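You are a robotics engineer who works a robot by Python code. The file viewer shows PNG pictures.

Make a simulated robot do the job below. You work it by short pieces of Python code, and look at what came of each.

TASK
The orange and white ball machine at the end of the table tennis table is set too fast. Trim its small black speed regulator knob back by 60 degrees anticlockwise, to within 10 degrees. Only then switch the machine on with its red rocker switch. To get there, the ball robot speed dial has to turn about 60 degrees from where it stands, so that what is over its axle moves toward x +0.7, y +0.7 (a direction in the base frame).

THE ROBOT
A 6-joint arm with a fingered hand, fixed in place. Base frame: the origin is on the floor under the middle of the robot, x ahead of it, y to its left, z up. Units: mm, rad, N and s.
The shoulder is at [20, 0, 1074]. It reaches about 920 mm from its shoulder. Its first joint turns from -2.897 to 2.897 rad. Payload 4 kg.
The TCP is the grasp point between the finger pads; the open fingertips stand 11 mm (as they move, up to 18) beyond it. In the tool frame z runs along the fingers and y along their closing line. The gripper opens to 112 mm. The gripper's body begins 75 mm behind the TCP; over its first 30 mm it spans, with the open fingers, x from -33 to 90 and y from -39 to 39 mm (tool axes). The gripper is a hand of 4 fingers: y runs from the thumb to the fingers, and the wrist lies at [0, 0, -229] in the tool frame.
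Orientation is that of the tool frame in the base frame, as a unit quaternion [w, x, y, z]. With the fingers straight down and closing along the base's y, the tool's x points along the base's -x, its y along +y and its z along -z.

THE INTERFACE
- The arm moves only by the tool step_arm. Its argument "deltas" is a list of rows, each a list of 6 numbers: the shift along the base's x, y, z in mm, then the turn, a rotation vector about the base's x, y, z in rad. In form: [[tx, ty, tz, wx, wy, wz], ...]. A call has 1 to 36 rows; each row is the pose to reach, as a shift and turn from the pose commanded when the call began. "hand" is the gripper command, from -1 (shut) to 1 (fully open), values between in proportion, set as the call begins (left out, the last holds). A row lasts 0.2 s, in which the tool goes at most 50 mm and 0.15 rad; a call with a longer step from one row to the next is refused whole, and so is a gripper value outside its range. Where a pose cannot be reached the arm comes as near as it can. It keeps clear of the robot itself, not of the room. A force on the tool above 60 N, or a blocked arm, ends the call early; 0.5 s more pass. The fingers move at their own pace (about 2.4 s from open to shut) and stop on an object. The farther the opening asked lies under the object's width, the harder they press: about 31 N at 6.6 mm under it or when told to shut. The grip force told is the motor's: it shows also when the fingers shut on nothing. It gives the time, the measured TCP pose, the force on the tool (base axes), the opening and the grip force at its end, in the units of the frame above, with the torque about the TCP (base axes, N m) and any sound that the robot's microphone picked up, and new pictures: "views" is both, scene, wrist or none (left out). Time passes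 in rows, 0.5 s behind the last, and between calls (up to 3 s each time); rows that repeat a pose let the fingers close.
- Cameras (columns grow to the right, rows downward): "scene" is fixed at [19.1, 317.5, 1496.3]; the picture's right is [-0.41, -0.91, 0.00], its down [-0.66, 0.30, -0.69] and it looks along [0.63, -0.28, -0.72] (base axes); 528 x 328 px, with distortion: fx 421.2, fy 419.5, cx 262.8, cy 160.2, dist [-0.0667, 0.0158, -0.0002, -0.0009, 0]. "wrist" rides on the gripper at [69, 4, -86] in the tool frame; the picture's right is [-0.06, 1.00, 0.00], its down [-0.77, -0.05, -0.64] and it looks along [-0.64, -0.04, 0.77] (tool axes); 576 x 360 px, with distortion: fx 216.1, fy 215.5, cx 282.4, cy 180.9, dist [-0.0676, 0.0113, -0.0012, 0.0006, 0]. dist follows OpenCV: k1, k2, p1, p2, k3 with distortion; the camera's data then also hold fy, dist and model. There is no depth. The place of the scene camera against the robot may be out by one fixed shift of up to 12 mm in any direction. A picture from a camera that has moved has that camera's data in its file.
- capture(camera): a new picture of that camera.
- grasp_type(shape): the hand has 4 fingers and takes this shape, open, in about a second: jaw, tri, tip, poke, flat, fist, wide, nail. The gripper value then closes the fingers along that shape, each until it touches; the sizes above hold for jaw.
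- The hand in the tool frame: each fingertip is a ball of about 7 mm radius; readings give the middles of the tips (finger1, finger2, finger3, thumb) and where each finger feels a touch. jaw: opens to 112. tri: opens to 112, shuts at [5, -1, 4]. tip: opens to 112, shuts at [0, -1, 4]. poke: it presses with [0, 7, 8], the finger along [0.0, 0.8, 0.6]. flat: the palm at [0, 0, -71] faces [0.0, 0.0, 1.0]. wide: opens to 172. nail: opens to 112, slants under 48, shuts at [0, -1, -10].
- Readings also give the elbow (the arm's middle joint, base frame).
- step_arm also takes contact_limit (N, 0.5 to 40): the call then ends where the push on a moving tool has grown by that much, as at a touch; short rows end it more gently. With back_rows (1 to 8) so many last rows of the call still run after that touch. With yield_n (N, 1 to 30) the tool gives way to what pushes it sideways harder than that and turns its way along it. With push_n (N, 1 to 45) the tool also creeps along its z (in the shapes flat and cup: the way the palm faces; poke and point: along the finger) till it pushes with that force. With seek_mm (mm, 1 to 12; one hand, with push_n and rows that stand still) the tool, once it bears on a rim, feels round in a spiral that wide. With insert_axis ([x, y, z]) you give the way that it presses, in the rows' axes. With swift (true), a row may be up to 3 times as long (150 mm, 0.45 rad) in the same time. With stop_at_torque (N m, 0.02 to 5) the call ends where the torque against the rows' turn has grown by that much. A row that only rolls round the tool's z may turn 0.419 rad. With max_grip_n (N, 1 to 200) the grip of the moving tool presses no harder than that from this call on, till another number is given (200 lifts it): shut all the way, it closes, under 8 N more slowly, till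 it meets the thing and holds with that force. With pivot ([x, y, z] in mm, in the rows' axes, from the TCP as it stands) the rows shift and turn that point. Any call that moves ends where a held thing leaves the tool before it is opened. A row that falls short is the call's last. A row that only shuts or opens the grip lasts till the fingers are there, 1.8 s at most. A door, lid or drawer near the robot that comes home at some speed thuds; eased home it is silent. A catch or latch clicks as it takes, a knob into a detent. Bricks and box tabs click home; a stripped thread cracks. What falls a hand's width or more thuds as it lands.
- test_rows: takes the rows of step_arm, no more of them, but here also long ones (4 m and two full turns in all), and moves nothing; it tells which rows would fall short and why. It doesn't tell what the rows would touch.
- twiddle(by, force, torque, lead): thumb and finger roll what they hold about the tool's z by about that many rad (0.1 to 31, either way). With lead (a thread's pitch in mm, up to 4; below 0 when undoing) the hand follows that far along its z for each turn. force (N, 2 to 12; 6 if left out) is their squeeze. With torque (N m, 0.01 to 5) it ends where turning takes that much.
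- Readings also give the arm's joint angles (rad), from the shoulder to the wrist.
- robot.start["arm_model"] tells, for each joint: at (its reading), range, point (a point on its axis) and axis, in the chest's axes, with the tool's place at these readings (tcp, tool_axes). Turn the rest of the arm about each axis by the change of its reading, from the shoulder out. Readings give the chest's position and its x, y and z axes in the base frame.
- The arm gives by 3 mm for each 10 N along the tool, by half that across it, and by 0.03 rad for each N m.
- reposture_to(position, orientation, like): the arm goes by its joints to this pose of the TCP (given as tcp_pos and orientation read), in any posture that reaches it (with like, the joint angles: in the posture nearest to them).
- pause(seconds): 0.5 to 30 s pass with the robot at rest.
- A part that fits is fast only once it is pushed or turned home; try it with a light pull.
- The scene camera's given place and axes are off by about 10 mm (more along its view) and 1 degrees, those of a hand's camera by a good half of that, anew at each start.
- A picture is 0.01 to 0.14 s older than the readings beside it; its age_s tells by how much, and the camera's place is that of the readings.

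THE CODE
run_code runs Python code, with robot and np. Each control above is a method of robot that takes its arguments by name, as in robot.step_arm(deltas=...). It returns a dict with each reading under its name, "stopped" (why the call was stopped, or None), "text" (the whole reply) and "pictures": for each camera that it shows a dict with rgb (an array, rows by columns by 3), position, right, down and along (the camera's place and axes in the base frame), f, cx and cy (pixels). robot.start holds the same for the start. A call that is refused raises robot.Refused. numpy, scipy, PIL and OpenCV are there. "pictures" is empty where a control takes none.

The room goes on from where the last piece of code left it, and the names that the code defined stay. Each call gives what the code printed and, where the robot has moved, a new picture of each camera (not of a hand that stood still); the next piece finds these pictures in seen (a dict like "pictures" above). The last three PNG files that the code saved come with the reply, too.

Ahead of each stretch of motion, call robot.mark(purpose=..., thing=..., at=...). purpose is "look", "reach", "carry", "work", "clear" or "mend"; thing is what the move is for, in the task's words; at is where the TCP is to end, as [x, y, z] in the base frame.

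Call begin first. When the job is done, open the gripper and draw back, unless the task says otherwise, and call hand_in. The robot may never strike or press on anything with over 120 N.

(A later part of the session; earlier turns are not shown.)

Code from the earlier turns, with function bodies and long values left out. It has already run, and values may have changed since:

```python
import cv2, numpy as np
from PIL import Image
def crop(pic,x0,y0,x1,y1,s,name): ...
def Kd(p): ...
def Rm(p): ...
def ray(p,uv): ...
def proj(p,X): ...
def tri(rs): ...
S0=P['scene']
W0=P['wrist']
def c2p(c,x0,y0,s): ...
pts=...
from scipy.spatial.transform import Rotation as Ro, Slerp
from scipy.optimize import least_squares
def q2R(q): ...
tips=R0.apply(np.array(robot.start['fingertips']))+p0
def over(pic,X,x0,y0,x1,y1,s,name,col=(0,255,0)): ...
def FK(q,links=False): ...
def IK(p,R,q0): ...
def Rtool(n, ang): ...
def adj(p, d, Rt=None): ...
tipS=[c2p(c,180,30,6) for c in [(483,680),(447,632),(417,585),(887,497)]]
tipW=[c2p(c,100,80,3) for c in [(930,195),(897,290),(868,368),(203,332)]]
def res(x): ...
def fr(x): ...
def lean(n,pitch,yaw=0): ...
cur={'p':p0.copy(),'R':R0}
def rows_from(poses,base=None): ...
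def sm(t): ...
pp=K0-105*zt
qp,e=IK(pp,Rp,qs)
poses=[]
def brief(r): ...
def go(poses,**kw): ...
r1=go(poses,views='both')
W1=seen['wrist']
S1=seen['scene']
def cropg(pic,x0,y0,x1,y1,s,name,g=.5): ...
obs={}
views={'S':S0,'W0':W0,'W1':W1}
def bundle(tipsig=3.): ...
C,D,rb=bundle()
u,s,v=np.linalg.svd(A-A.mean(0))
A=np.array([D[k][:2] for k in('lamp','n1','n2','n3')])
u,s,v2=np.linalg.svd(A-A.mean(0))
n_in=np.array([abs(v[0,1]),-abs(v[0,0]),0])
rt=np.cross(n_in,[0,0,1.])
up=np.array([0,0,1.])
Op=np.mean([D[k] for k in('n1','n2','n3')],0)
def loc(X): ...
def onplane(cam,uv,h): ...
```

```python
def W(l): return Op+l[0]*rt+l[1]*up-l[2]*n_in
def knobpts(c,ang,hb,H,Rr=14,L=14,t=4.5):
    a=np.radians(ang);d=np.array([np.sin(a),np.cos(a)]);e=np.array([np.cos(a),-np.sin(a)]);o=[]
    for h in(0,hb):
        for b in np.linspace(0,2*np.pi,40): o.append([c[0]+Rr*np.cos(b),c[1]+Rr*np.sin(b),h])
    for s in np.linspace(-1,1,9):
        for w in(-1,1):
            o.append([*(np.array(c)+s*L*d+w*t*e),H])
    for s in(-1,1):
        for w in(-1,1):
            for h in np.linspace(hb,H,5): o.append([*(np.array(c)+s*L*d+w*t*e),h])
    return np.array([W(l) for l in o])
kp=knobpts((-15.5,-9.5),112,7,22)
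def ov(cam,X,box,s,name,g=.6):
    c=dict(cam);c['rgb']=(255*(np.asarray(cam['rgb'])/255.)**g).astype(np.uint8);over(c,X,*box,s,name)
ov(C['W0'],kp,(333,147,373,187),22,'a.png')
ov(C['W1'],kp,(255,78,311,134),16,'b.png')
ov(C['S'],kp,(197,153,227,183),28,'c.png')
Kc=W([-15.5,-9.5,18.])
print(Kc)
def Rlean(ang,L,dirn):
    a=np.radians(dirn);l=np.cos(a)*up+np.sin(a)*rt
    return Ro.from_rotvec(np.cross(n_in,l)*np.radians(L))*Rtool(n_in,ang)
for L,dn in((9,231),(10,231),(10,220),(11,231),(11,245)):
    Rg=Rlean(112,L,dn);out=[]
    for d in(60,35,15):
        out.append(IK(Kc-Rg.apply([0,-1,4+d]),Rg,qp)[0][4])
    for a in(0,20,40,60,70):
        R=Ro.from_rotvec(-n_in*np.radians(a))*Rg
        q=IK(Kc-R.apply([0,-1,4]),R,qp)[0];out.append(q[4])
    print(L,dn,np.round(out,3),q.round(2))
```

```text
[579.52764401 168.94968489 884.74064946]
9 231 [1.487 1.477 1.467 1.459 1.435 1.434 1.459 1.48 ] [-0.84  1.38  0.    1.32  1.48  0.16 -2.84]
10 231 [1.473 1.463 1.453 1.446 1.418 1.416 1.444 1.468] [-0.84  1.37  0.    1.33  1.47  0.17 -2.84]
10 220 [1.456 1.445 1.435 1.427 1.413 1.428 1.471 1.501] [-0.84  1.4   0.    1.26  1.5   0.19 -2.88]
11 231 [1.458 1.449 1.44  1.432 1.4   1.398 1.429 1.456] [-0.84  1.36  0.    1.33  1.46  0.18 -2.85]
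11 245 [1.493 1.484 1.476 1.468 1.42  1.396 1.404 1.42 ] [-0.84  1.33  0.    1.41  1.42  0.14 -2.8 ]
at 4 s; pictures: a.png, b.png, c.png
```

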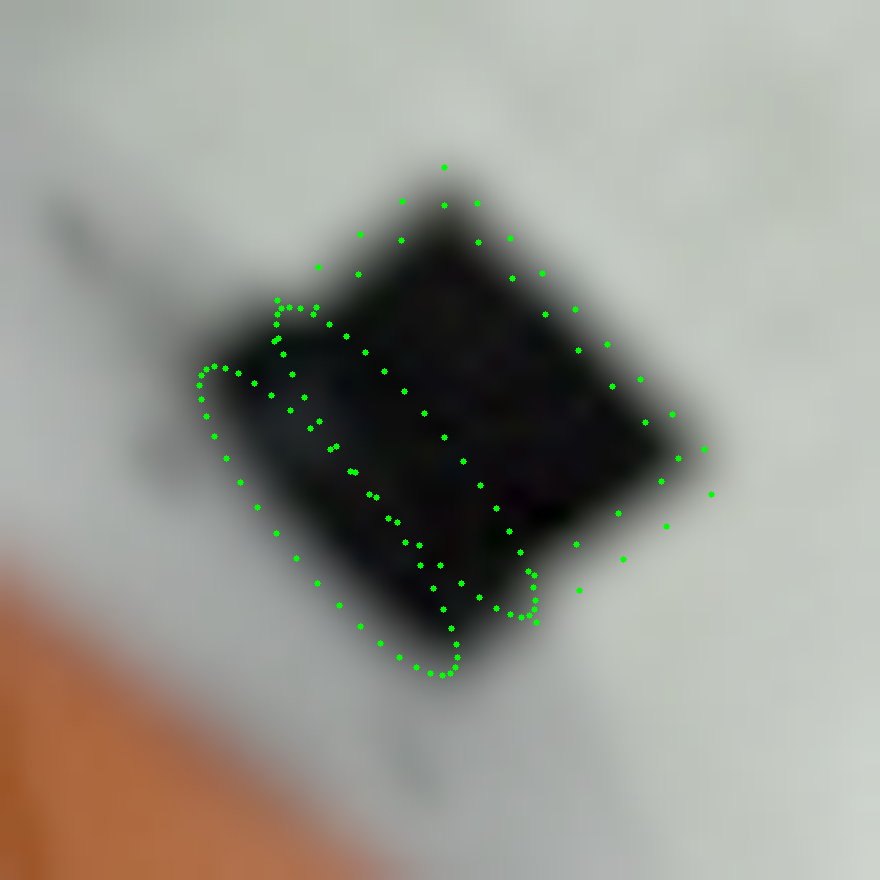

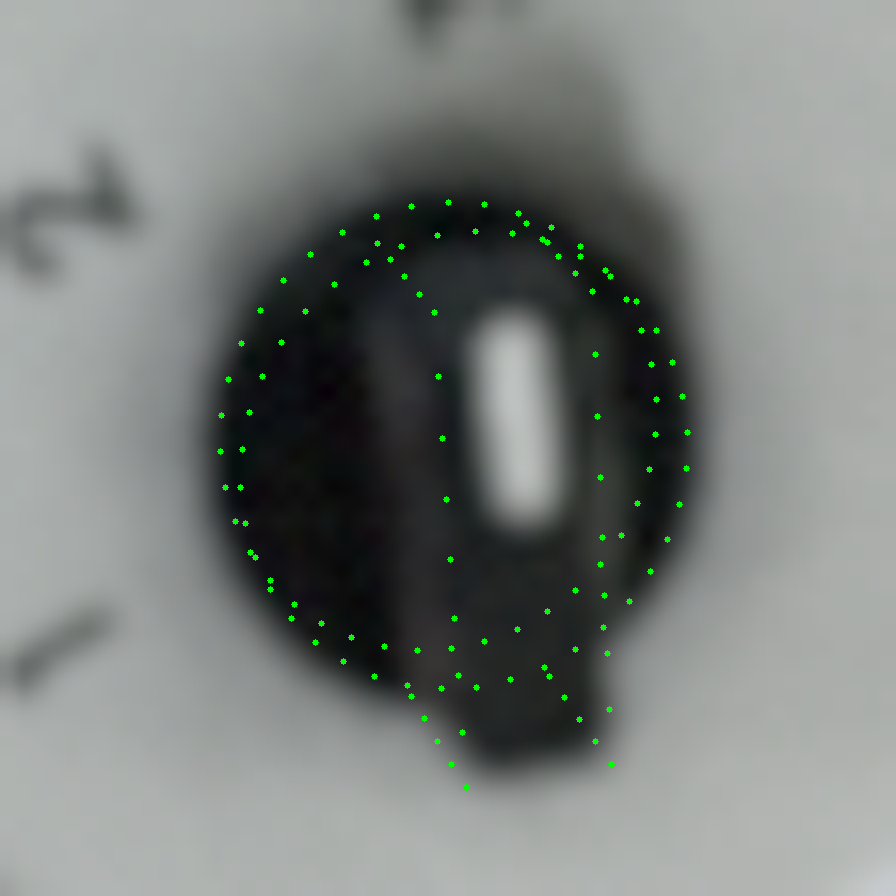

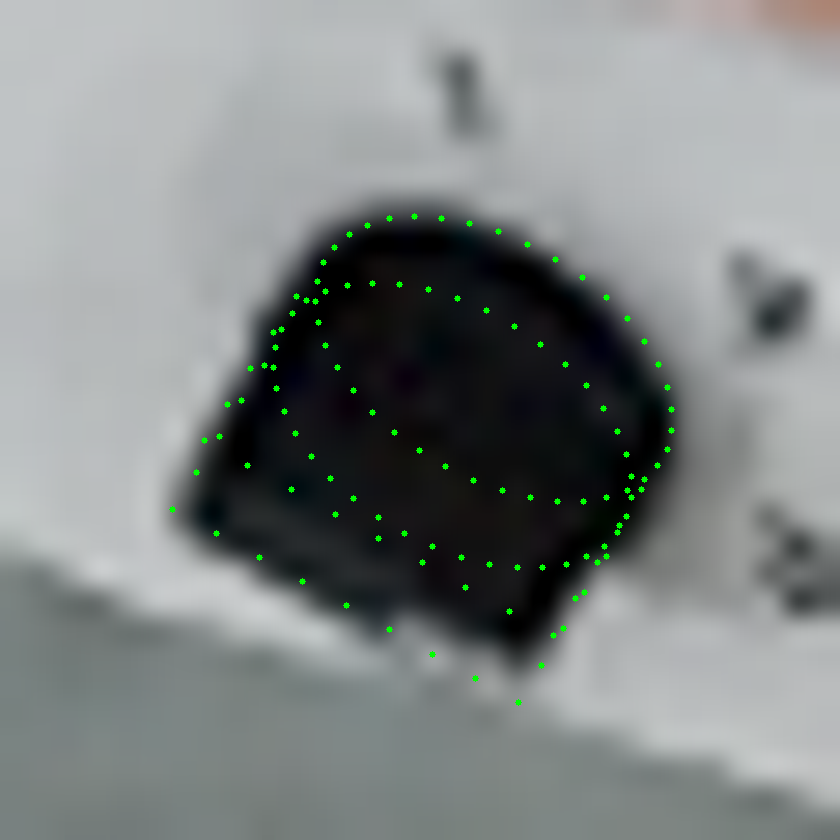

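```python
Rg=Rlean(111,11,229)
pa=Kc-Rg.apply([0,-1,4+30])
def line(p1,R1,N,base=None):
    b=base or cur;sl=Slerp([0,1],Ro.concatenate([b['R'],R1]));o=[]
    for i in range(1,N+1):
        t=i/N;s=.5*t+.5*sm(t);o.append((b['p']+(p1-b['p'])*s,sl(s)))
    return o
poses=line(pa,Rg,10)
t=robot.test_rows(deltas=rows_from(poses));print(t['text'])
if 'every row is in reach' in t['text']:
    robot.mark(purpose='reach',thing='speed regulator knob',at=[float(v) for v in Kc-Rg.apply([0,-1,4])])
    r=robot.grasp_type(shape='tip');print(r['text'])
    r2=go(poses,hand=-0.54,views='both');brief(r2);print(pa)
```

```text
every row is in reach
fingertips at the last pose, as now bent (base frame): [[553.0, 195.0, 825.0], [564.0, 209.0, 831.0], [575.0, 222.0, 838.0], [547.0, 164.0, 948.0]]
time: 5.4
tcp_pos: [497.4, 236.4, 914.6]
orientation: [0.358, -0.178, 0.762, -0.509]
contact_force: [-0.1, 0.1, -0.3]
moment: [0.03, 0.0, -0.03]
finger_gap: 111.7
grasp_force: 0.2
shape: tip
fingertips: [[18.9, 83.6, -8.4], [-0.1, 61.9, 4.7], [-20.0, 84.4, -8.1], [0.0, -64.5, 2.7]]
joint angles: [-1.047, 1.211, 0.0, 1.597, 1.417, 0.262, -1.477]
elbow: [209.1, 327.1, 1174.7]
chest position: [0.6, 0.6, 1073.9]
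chest axes: [[1.0, 0.0, 0.0], [0.0, 1.0, 0.0], [0.0, 0.0, 1.0]]
time: 7.9
tcp_pos: [552.0, 190.4, 888.4]
orientation: [0.402, -0.206, 0.721, -0.525]
contact_force: [0.1, 0.3, 1.1]
moment: [0.0, 0.02, -0.03]
finger_gap: 25.5
grasp_force: 0.1
shape: tip
fingertips: [[18.8, 83.2, -7.0], [0.5, 19.3, 5.0], [-19.2, 85.8, -9.6], [0.3, -21.7, 2.9]]
joint angles: [-0.911, 1.311, 0.0, 1.616, 1.442, 0.005, -1.408]
elbow: [255.3, 302.3, 1135.7]
joints allow a turn about the tool's z of: [4.363, -1.571]
chest position: [0.6, 0.6, 1073.9]
chest axes: [[1.0, 0.0, 0.0], [0.0, 1.0, 0.0], [0.0, 0.0, 1.0]]
[552.47585486 189.29889014 888.07389856]
at 8 s; pictures: scene, wrist
```

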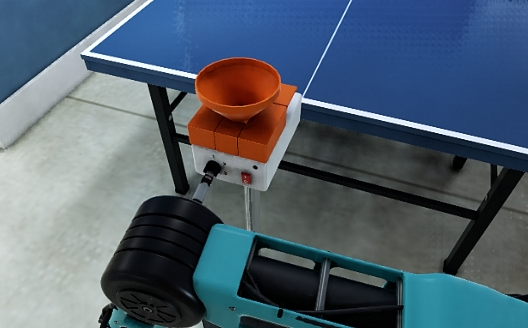

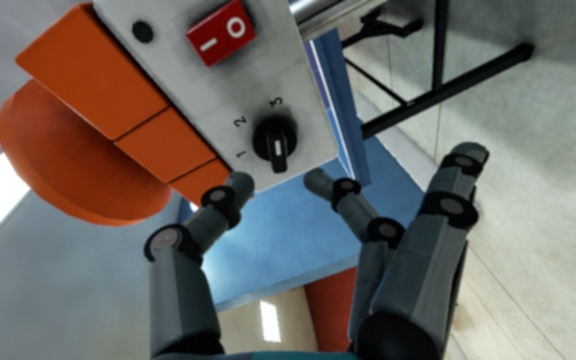

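```python
W2=seen['wrist'];S2=seen['scene'];views['W2']=W2
W2c=adj(W2,rb.x[6:12])
def tipsW(r): return q2R(r['orientation']).apply(np.array(r['fingertips']))+np.array(r['tcp_pos'])
t2=tipsW(r2)
def ballpts(cam,c,rad=7):
    v=c-cam['position'];v/=np.linalg.norm(v);a=np.cross(v,[0,0,1]);a/=np.linalg.norm(a);b=np.cross(v,a)
    return np.array([c+rad*(np.cos(t)*a+np.sin(t)*b) for t in np.linspace(0,2*np.pi,20)])
kp=knobpts((-15.5,-9.5),111,7,22,14.5,13,4)
X=np.vstack([kp,ballpts(W2c,t2[1]),ballpts(W2c,t2[3]),[D[k] for k in('n1','n2','n3')]])
ov(W2c,X,(215,90,345,220),8,'a.png')
crop(W2,100,0,300,200,5,'b.png')
S2c=adj(S2,rb.x[:6])
ov(S2c,np.vstack([ballpts(S2c,t2[3])]),(185,145,245,205),14,'c.png')
```

```text
at 8 s; pictures: a.png, b.png, c.png
```

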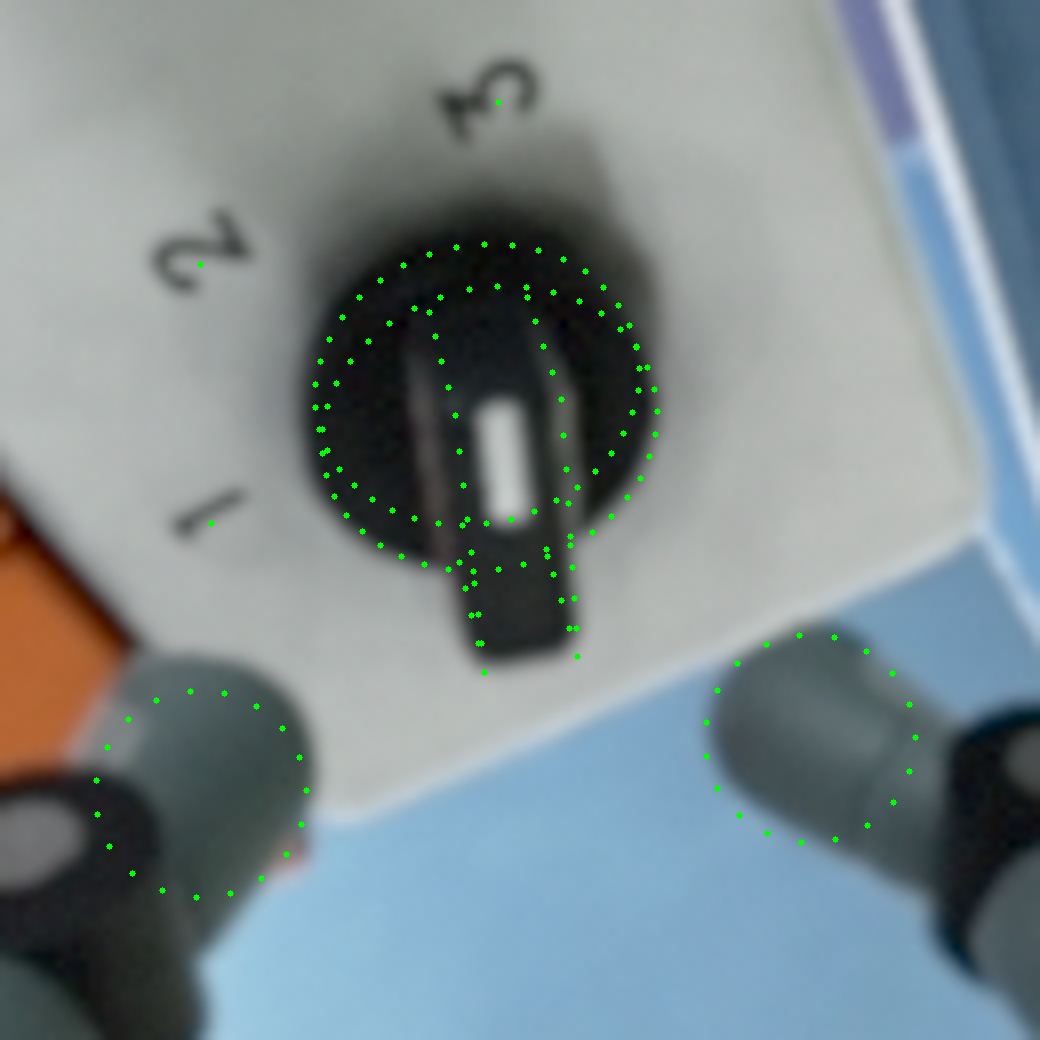

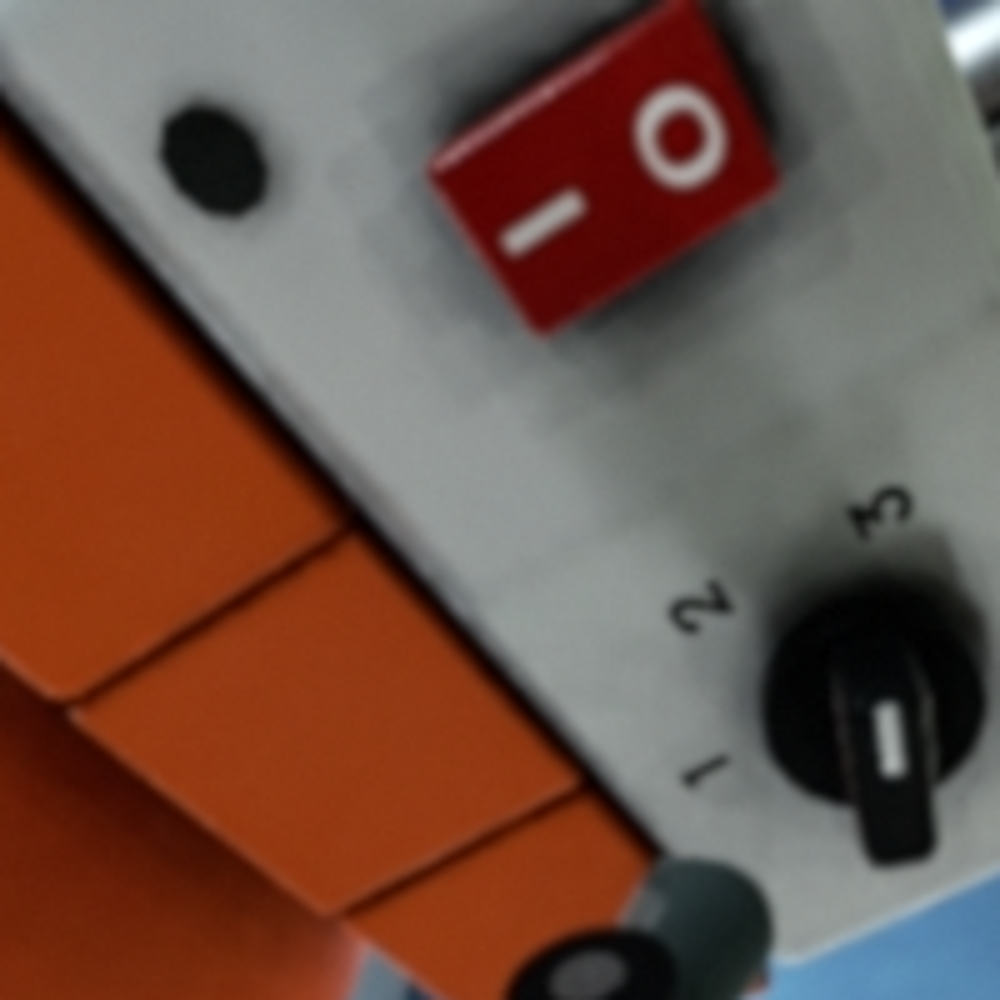

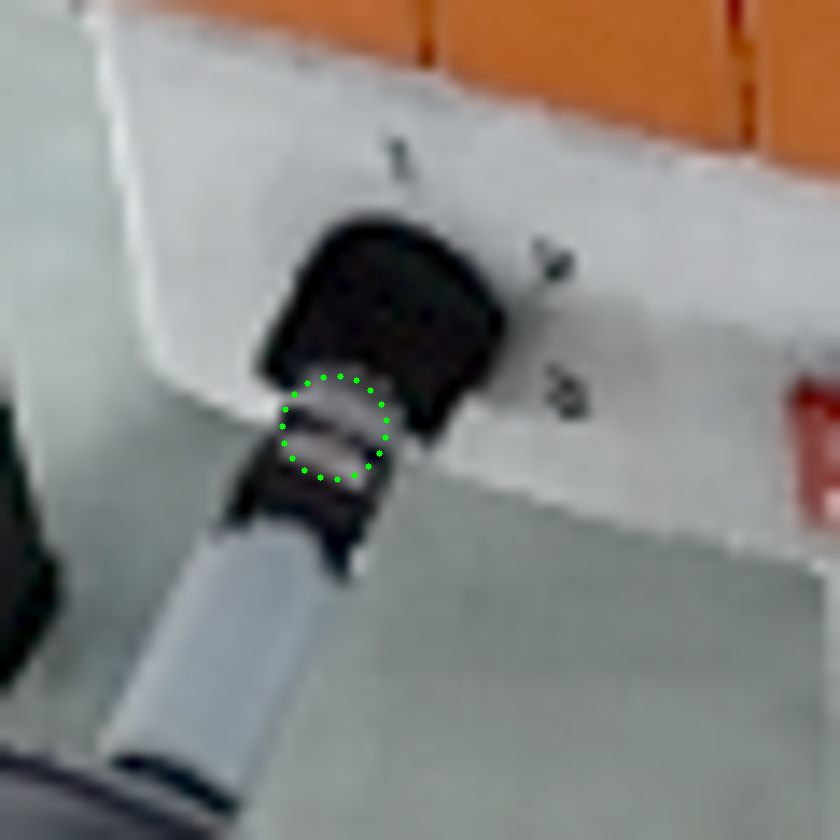

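```python
for k,c in {'s1b':(352,528),'s1t':(68,708),'s2b':(590,788),'s2t':(335,916),'lamp':(214,160),'I':(543,224),'O':(681,137)}.items():
    obs[k].append(('W2',c2p(c,100,0,5)))
for k,c in {'n1':(208,514),'n2':(200,254),'n3':(492,97)}.items():
    obs[k].append(('W2',c2p(c,215,90,8)))
obs['pl']=[('W1',c2p((592,547),245,65,14)),('W2',c2p((505,463),215,90,8))]
obs['tail']=[('W1',c2p((605,852),245,65,14)),('W2',c2p((528,657),215,90,8))]
C,D,rb=bundle()
A=np.array([D[k][:2] for k in('or_br','or_tr','s1b','s1t','s2b','s2t','or_bl','or_tl')]);u,s,v=np.linalg.svd(A-A.mean(0));print(v)
n_in=np.array([abs(v[0,1]),-abs(v[0,0]),0]);rt=np.cross(n_in,[0,0,1.])
Op=np.mean([D[k] for k in('n1','n2','n3')],0)
for k in D: print(k,D[k].round(1),loc(D[k]).round(1))
def rect(cam,c,h,half=20,s=20):
    g=(np.arange(2*half*s)+.5)/s-half;U,V=np.meshgrid(g,-g)
    X=Op+(c[0]+U.ravel())[:,None]*rt+(c[1]+V.ravel())[:,None]*up-h*n_in
    uv=proj(cam,X).astype(np.float32).reshape(U.shape+(2,))
    return cv2.remap(np.asarray(cam['rgb']).astype(np.uint8),uv[...,0],uv[...,1],cv2.INTER_CUBIC),U,V
def pointer(cam,c,h=22,rad=15,thr=.5):
    im,U,V=rect(cam,c,h);g=im.astype(float).mean(2)
    from scipy import ndimage as ni
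    m=(g>100)&(np.hypot(U,V)<19);lab,n=ni.label(m);best=None
    for i in range(1,n+1):
        mm=lab==i;cu,cv=U[mm].mean(),V[mm].mean();ar=mm.sum()/400
        if 10<ar<60 and np.hypot(cu,cv)<11:
            w=g[mm]-90;cu=(U[mm]*w).sum()/w.sum();cv=(V[mm]*w).sum()/w.sum()
            cov=np.cov(np.array([U[mm],V[mm]]),aweights=w);e,ev=np.linalg.eigh(cov);d=ev[:,1]
            if d[0]<0:d=-d
            best=(round(np.degrees(np.arctan2(d[0],d[1])),1),round(cu,1),round(cv,1),round(ar,1))
    return best,im
c0=(-15.5,-9.4)
ims=[]
for v in('W1','W2'):
    b,im=pointer(C[v],c0);print(v,b);ims.append((255*(im/255.)**.6).astype(np.uint8))
Image.fromarray(np.hstack(ims)).save('a.png')
im,U,V=rect(C['W2'],c0,0,36,12);Image.fromarray(im).save('b.png')
print([loc(t).round(1) for t in t2])
```

```text
[ 5.031e+00 -3.519e+00  1.974e+00  1.200e-02  4.000e-03  2.000e-03
  5.400e-02 -4.188e+00 -4.723e+00  3.000e-03 -4.000e-03  5.000e-03] 15.138085703854383
[[ 0.70194857  0.71222764]
 [ 0.71222764 -0.70194857]]
or_br [517.7  76.7 930.8] [93.8 36.  -1.7]
wh_br [519.   76.3 848.1] [ 93.1 -46.7  -2.8]
or_tr [517.6  76.8 979.8] [93.8 85.  -1.5]
s1b [557.8 116.4 930.3] [37.4 35.5 -2.4]
s1t [557.4 116.4 978.5] [37.6 83.7 -2. ]
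s2b [591.6 150.2 930.2] [-10.5  35.4  -2.7]
s2t [590.7 149.4 978.3] [-9.3 83.5 -2.6]
lamp [530.7  93.1 913.7] [73.  18.9  0.6]
n1 [593.8 155.3 913. ] [-15.6  18.2  -0.6]
n2 [576.3 139.5 899.2] [7.9 4.4 0.7]
n3 [577.  139.  872.2] [  7.7 -22.6  -0.1]
or_bl [629.4 188.8 928.5] [-64.5  33.7  -2.5]
I [537.3 112.3 888. ] [54.7 -6.8  9.4]
O [538.8 111.1 872.6] [ 54.5 -22.2   7.4]
or_tl [626.3 188.8 979. ] [-62.3  84.2  -0.3]
pl [571.7 166.8 882.8] [ -8.3 -12.   23.1]
tail [587.7 180.1 890.4] [-29.   -4.4  21.1]
W1 (np.float64(108.1), np.float64(6.5), np.float64(-3.1), np.float64(29.1))
W2 (np.float64(110.1), np.float64(6.1), np.float64(-2.1), np.float64(26.5))
[array([-21.7, -89.2,  72.9]), array([-18.2, -25. ,  52. ]), array([-57.5, -77.4,  79. ]), array([-3.9, 13.2, 47.3])]
at 8 s; pictures: a.png, b.png
```

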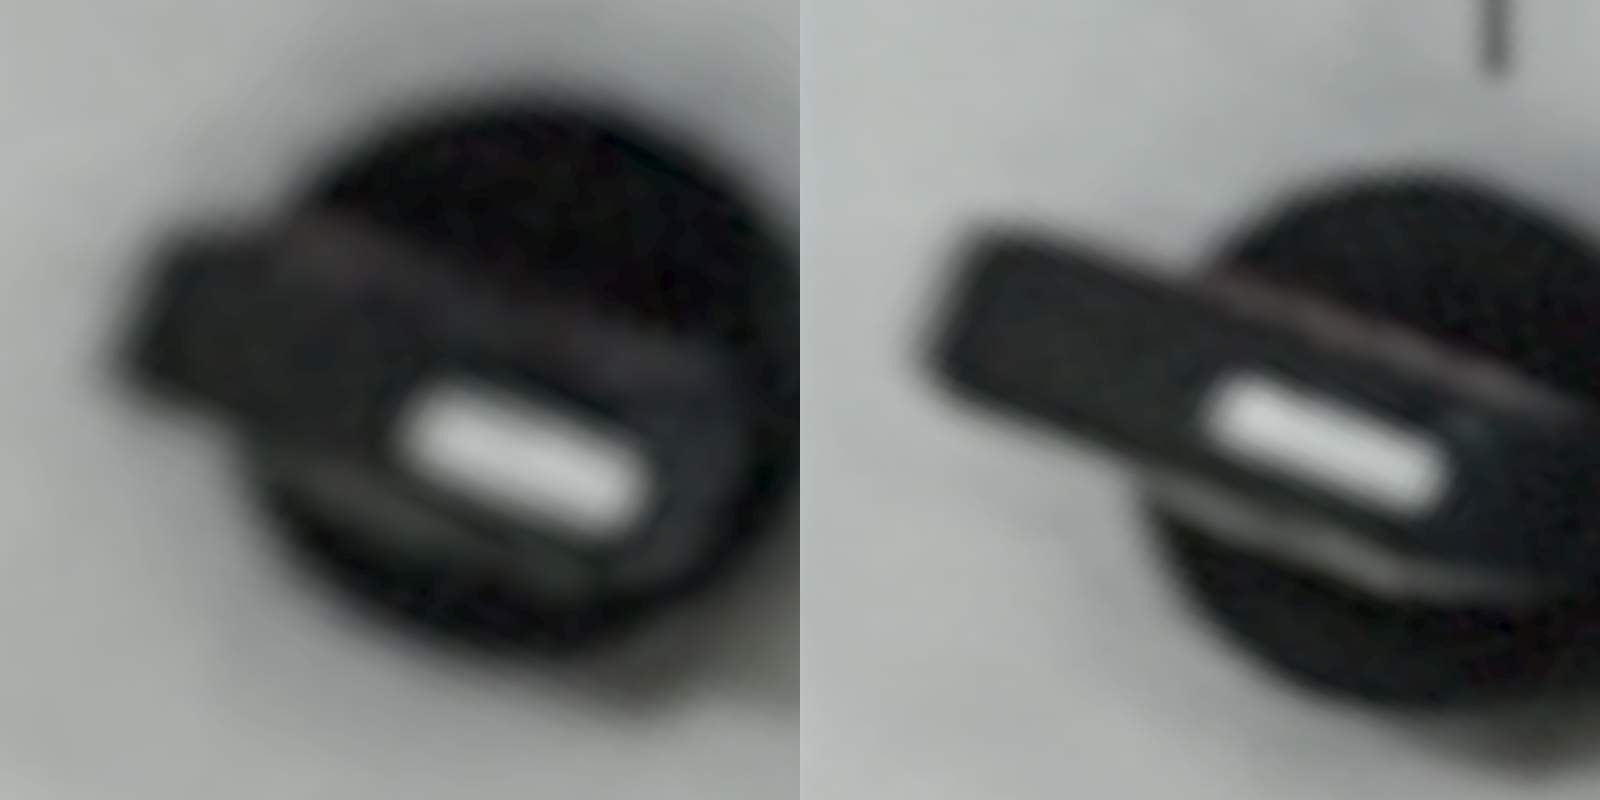

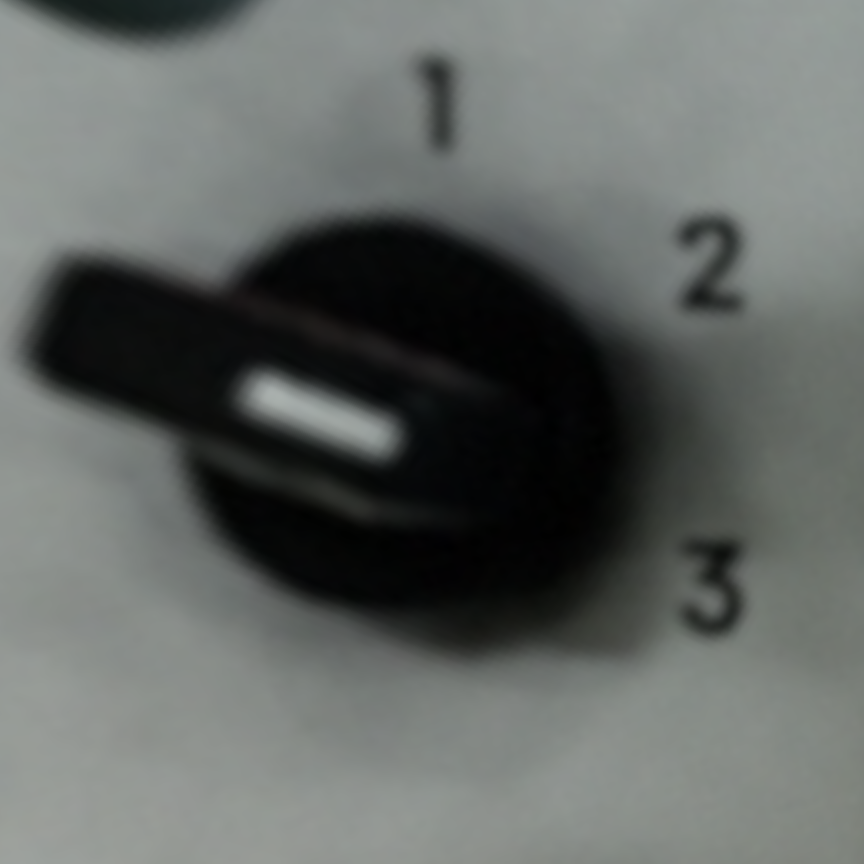

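```python
c0=(-15.6,-9.3)
Kc=W([*c0,17.])
Rg=Rlean(110,11,229)
gc=np.array([0.4,-1,4])
pg=Kc-Rg.apply(gc);print(pg,cur['p'])
robot.mark(purpose='reach',thing='speed regulator knob',at=[float(v) for v in pg])
r3=go(line(pg,Rg,7),contact_limit=6,views='wrist');brief(r3)
print([loc(t).round(1) for t in tipsW(r3)])
W3=adj(r3['pictures']['wrist'],rb.x[6:12]);t3=tipsW(r3)
kp=knobpts(c0,110,7,22,14.5,13,4)
ov(W3,np.vstack([kp,ballpts(W3,t3[1]),ballpts(W3,t3[3]),[D[k] for k in('n1','n2','n3')]]),(215,100,345,230),8,'a.png')
```

```text
[578.36576954 170.66978955 885.21493943] [552.47585486 189.29889014 888.07389856]
time: 9.9
tcp_pos: [576.5, 170.8, 884.5]
orientation: [0.401, -0.215, 0.718, -0.527]
contact_force: [-0.1, 0.1, 0.3]
moment: [-0.01, 0.02, 0.0]
finger_gap: 25.1
grasp_force: 0.1
shape: tip
fingertips: [[19.3, 82.6, -6.9], [0.5, 19.3, 5.0], [-18.6, 86.0, -10.7], [-0.2, -21.1, 2.4]]
joint angles: [-0.845, 1.321, 0.0, 1.59, 1.429, -0.065, -1.452]
elbow: [278.7, 286.9, 1136.7]
joints allow a turn about the tool's z of: [4.363, -1.396]
chest position: [0.6, 0.6, 1073.9]
chest axes: [[1.0, 0.0, 0.0], [0.0, 1.0, 0.0], [0.0, 0.0, 1.0]]
[array([-22.8, -92.9,  41.2]), array([-21.2, -29. ,  20.8]), array([-58.7, -82.4,  49.1]), array([-8.1,  9.1, 16.7])]
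at 10 s; pictures: scene, wrist, a.png
```

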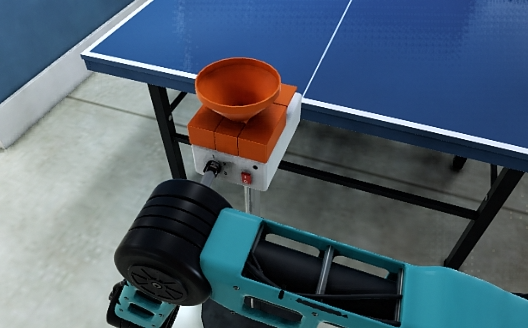

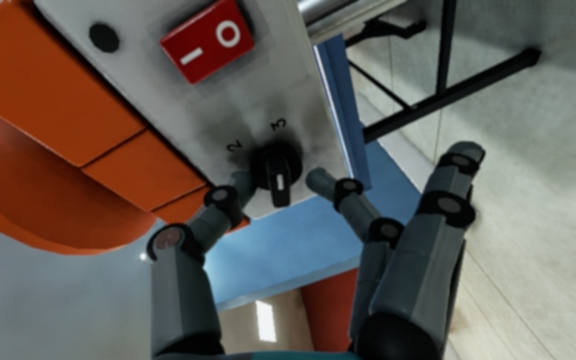

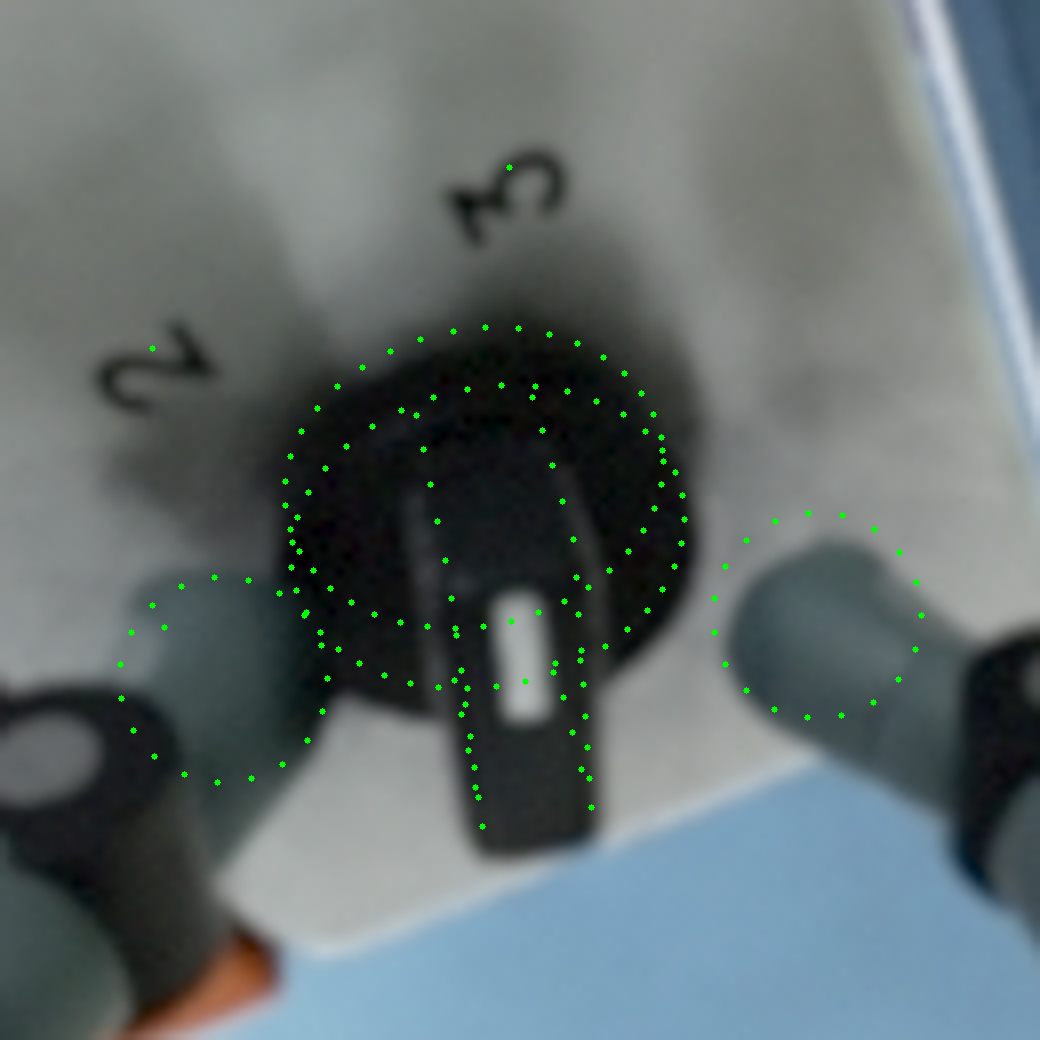

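```python
W3r=seen['wrist'];views['W3']=W3r
print({k:v for k,v in W3r.items() if k!='rgb'})
print({k:v for k,v in r3['pictures']['wrist'].items() if k!='rgb'})
W3=adj(W3r,rb.x[6:12])
ov(W3,np.vstack([kp,ballpts(W3,t3[1]),ballpts(W3,t3[3]),[D[k] for k in('n1','n2','n3')]]),(215,100,345,230),8,'a.png')
ov(W3,np.array([D[k] for k in D]),(60,0,300,230),4,'b.png')
ov(C['W2'],np.vstack([kp,ballpts(C['W2'],t2[1]),ballpts(C['W2'],t2[3]),[D[k] for k in('n1','n2','n3')]]),(215,90,345,220),8,'c.png')
```

```text
{'position': array([468.3, 172.8, 866.1]), 'right': array([ 0.1509,  0.3982, -0.9048]), 'down': array([-0.0709,  0.9172,  0.3919]), 'along': array([0.986 , 0.005 , 0.1667]), 'f': 216.1, 'cx': 282.4, 'cy': 180.9, 'fy': 215.5, 'dist': array([-0.0676,  0.0113, -0.0012,  0.0006,  0.    ]), 'model': 'radial', 'age_s': 0.068}
{'position': array([468.3, 172.8, 866.1]), 'right': array([ 0.1509,  0.3982, -0.9048]), 'down': array([-0.0709,  0.9172,  0.3919]), 'along': array([0.986 , 0.005 , 0.1667]), 'f': 216.1, 'cx': 282.4, 'cy': 180.9, 'fy': 215.5, 'dist': array([-0.0676,  0.0113, -0.0012,  0.0006,  0.    ]), 'model': 'radial', 'age_s': 0.068}
at 10 s; pictures: a.png, b.png, c.png
```

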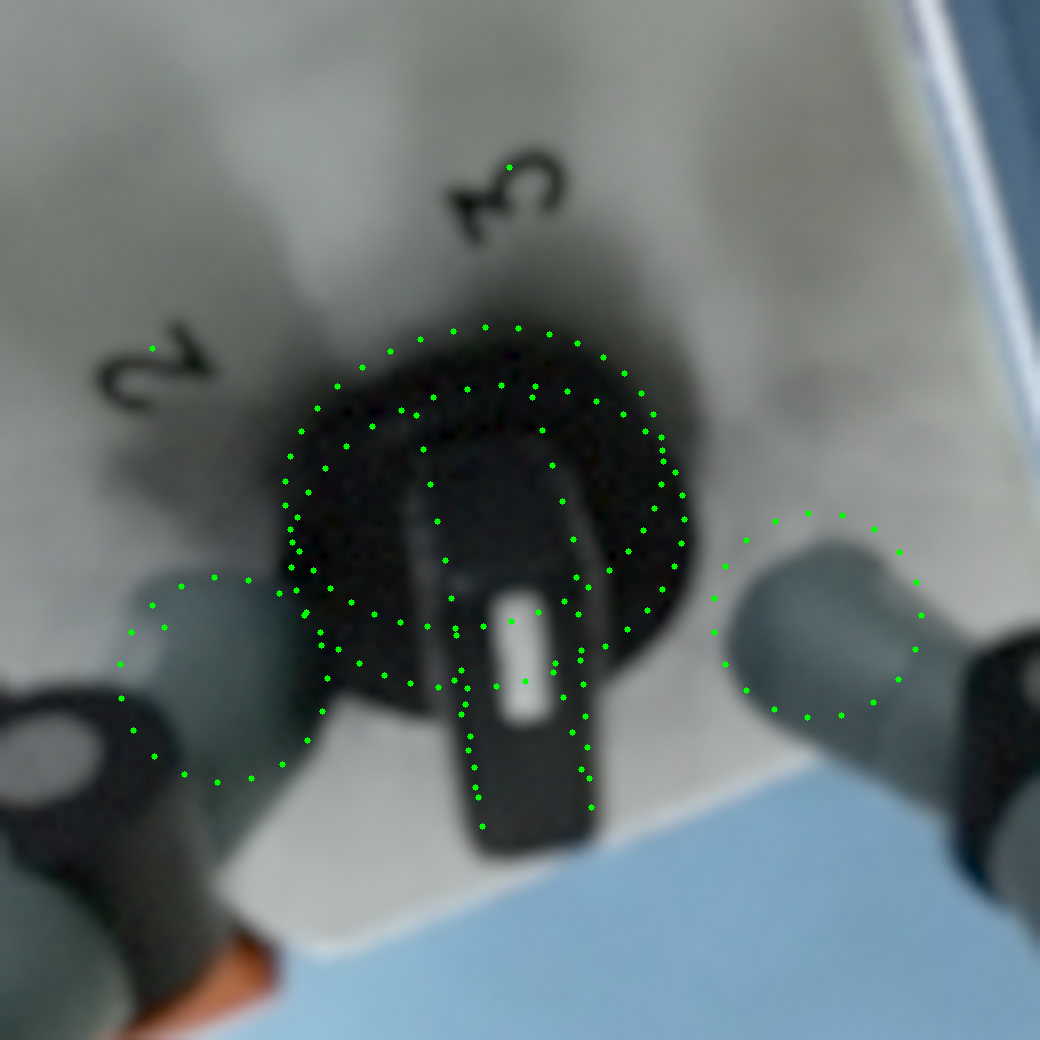

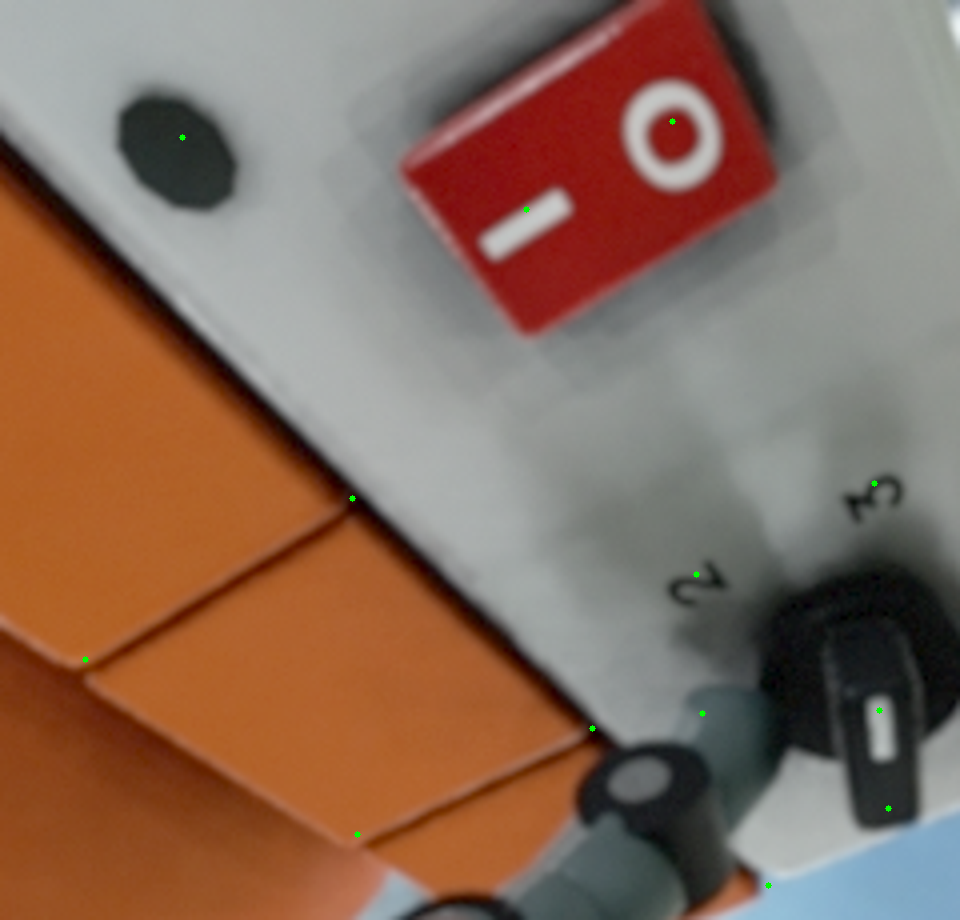

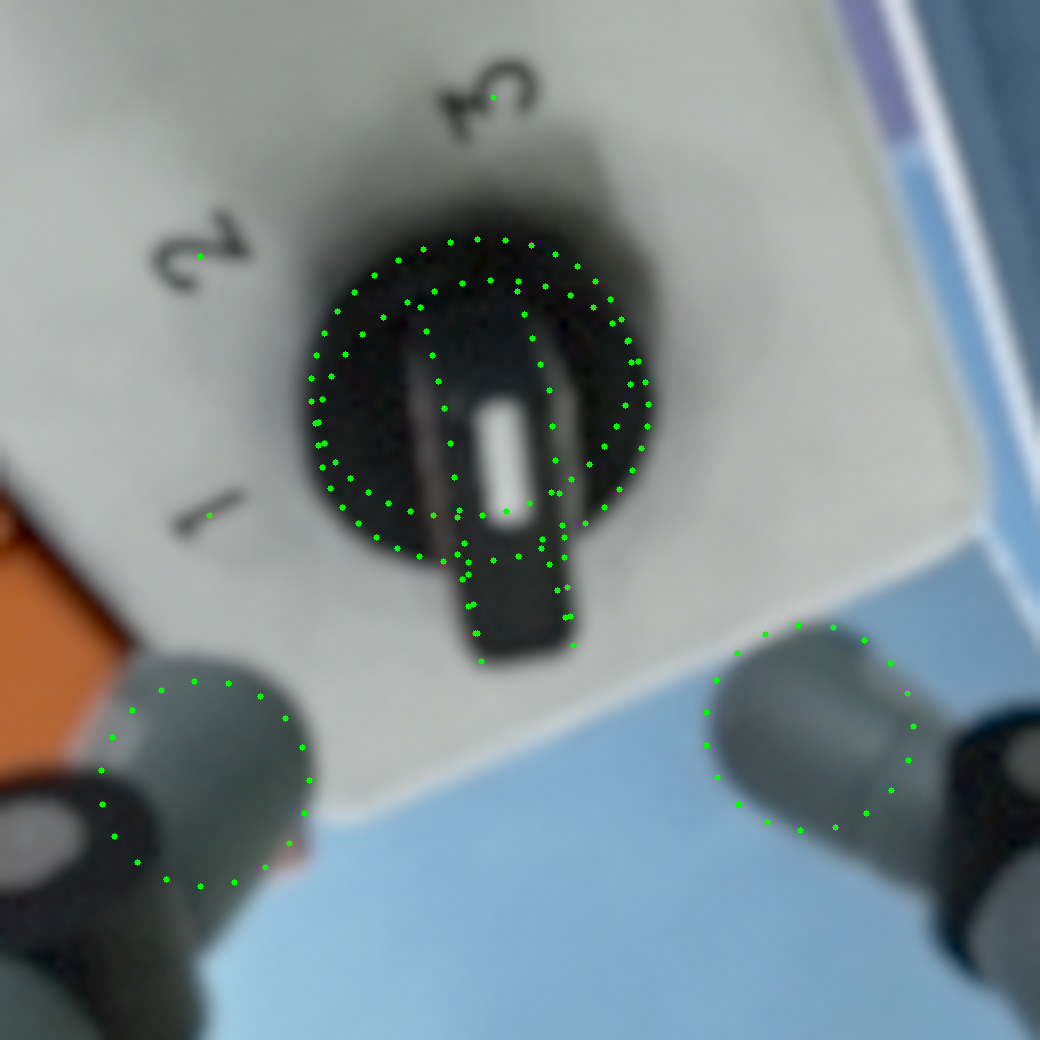

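```python
def camInTool(r,cam):
    R=q2R(r['orientation']);M=Rm(cam);U,_,V=np.linalg.svd(M)
    return R.inv().apply(cam['position']-np.array(r['tcp_pos'])),R.inv()*Ro.from_matrix(U@V)
L=[camInTool(r,adj(c,rb.x[6:12])) for r,c in((robot.start,W0),(r1,W1),(r2,W2),(r3,W3r))]
for a,b in L: print(a.round(1),np.degrees(b.as_rotvec()).round(2))
ct=np.mean([a for a,b in L],0);cR=Ro.concatenate([b for a,b in L]).mean()
o3={k:c2p(c,60,0,4) for k,c in {'lamp':(177,153),'I':(526,224),'O':(673,135),'s1b':(352,505),'s1t':(82,673),'s2b':(594,736),'s2t':(355,846)}.items()}
o3.update({k:c2p(c,215,100,8) for k,c in {'n2':(155,372),'n3':(507,193),'pl':(521,657),'tail':(538,848)}.items()})
def pnp(cam,o):
    X=np.array([D[k] for k in o]);uv=np.array(list(o.values()))
    r=least_squares(lambda x:np.r_[((proj(adj(cam,x),X)-uv)/.7).ravel(),x[:3]/2,x[3:]/.01],np.zeros(6),loss='soft_l1')
    print(r.x.round(3),r.cost);return adj(cam,r.x)
def toolFromCam(cam):
    R=Ro.from_matrix(Rm(cam))*cR.inv();return cam['position']-R.apply(ct),R
W3p=pnp(W3,o3);p,R=toolFromCam(W3p);print(p,r3['tcp_pos'],pg)
tt=R.apply(np.array(r3['fingertips']))+p;print(loc(tt[1]).round(1),loc(tt[3]).round(1),loc((tt[1]+tt[3])/2).round(1))
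print(pointer(W3p,c0)[0])
ov(W3p,np.vstack([kp,ballpts(W3p,tt[1]),ballpts(W3p,tt[3]),[D[k] for k in('n1','n2','n3')]]),(215,100,345,230),8,'a.png')
```

```text
[ 75.5   4.9 -85.7] [-30.25 -32.56  89.86]
[ 75.7   7.8 -87.3] [-30.42 -32.38  89.89]
[ 76.4   6.5 -84.7] [-30.5  -32.53  89.94]
[ 74.6   5.9 -86.6] [-30.25 -32.46  89.86]
[-1.490e-01 -1.731e+00  7.070e-01  1.000e-03 -0.000e+00 -1.000e-03] 4.464241682970715
[577.39363812 169.74713438 884.73296778] [576.5, 170.8, 884.5] [578.36576954 170.66978955 885.21493943]
[-21.  -28.8  19.4] [-8.   9.3 15.4] [-14.5  -9.7  17.4]
(np.float64(109.9), np.float64(5.0), np.float64(-1.9), np.float64(19.7))
at 10 s; pictures: a.png
```

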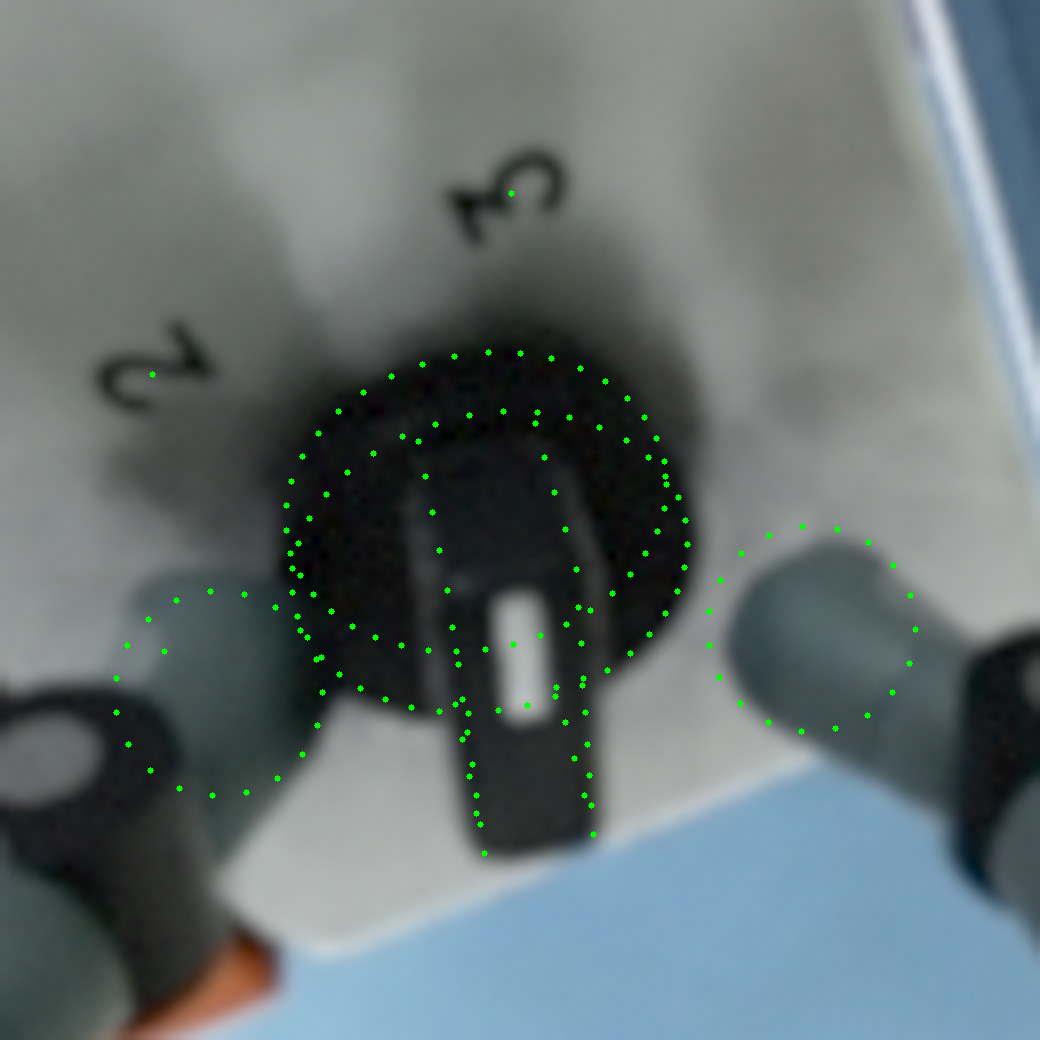

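```python
robot.mark(purpose='reach',thing='speed regulator knob',at=[float(v) for v in pg])
r4=go([(cur['p'],cur['R'])]*2,hand=-1,max_grip_n=20,views='wrist');brief(r4)
W4=adj(r4['pictures']['wrist'],rb.x[6:12])
print([loc(t).round(1) for t in tipsW(r4)])
cropg(W4,215,100,345,230,8,'a.png',.6)
print(pointer(W4,c0)[0])
```

```text
time: 11.8
tcp_pos: [576.5, 170.7, 885.0]
orientation: [0.4, -0.213, 0.716, -0.531]
contact_force: [0.1, 0.3, 3.0]
mean force: [-0.59, 0.48, 1.43]
moment: [-0.18, -0.19, -0.05]
finger_gap: 9.6
grasp_force: 20.0
shape: tip
fingertips: [[19.4, 74.6, -0.3], [-0.5, 8.1, 3.7], [-19.1, 73.4, 0.4], [-0.4, -15.8, 3.2]]
touch: [-, [-0.3, 5.7, 4.1], -, [0.1, -18.1, 11.7]]
joint angles: [-0.845, 1.325, 0.0, 1.583, 1.435, -0.061, -1.457]
elbow: [278.2, 290.7, 1133.1]
joints allow a turn about the tool's z of: [4.363, -1.396]
chest position: [0.6, 0.6, 1073.9]
chest axes: [[1.0, 0.0, 0.0], [0.0, 1.0, 0.0], [0.0, 0.0, 1.0]]
[array([-20.9, -85.9,  32.7]), array([-18.1, -17.6,  20.2]), array([-56.5, -71.6,  35.4]), array([-10. ,   4.7,  16.9])]
(np.float64(109.7), np.float64(4.1), np.float64(-0.3), np.float64(22.8))
at 12 s; pictures: scene, wrist, a.png
```

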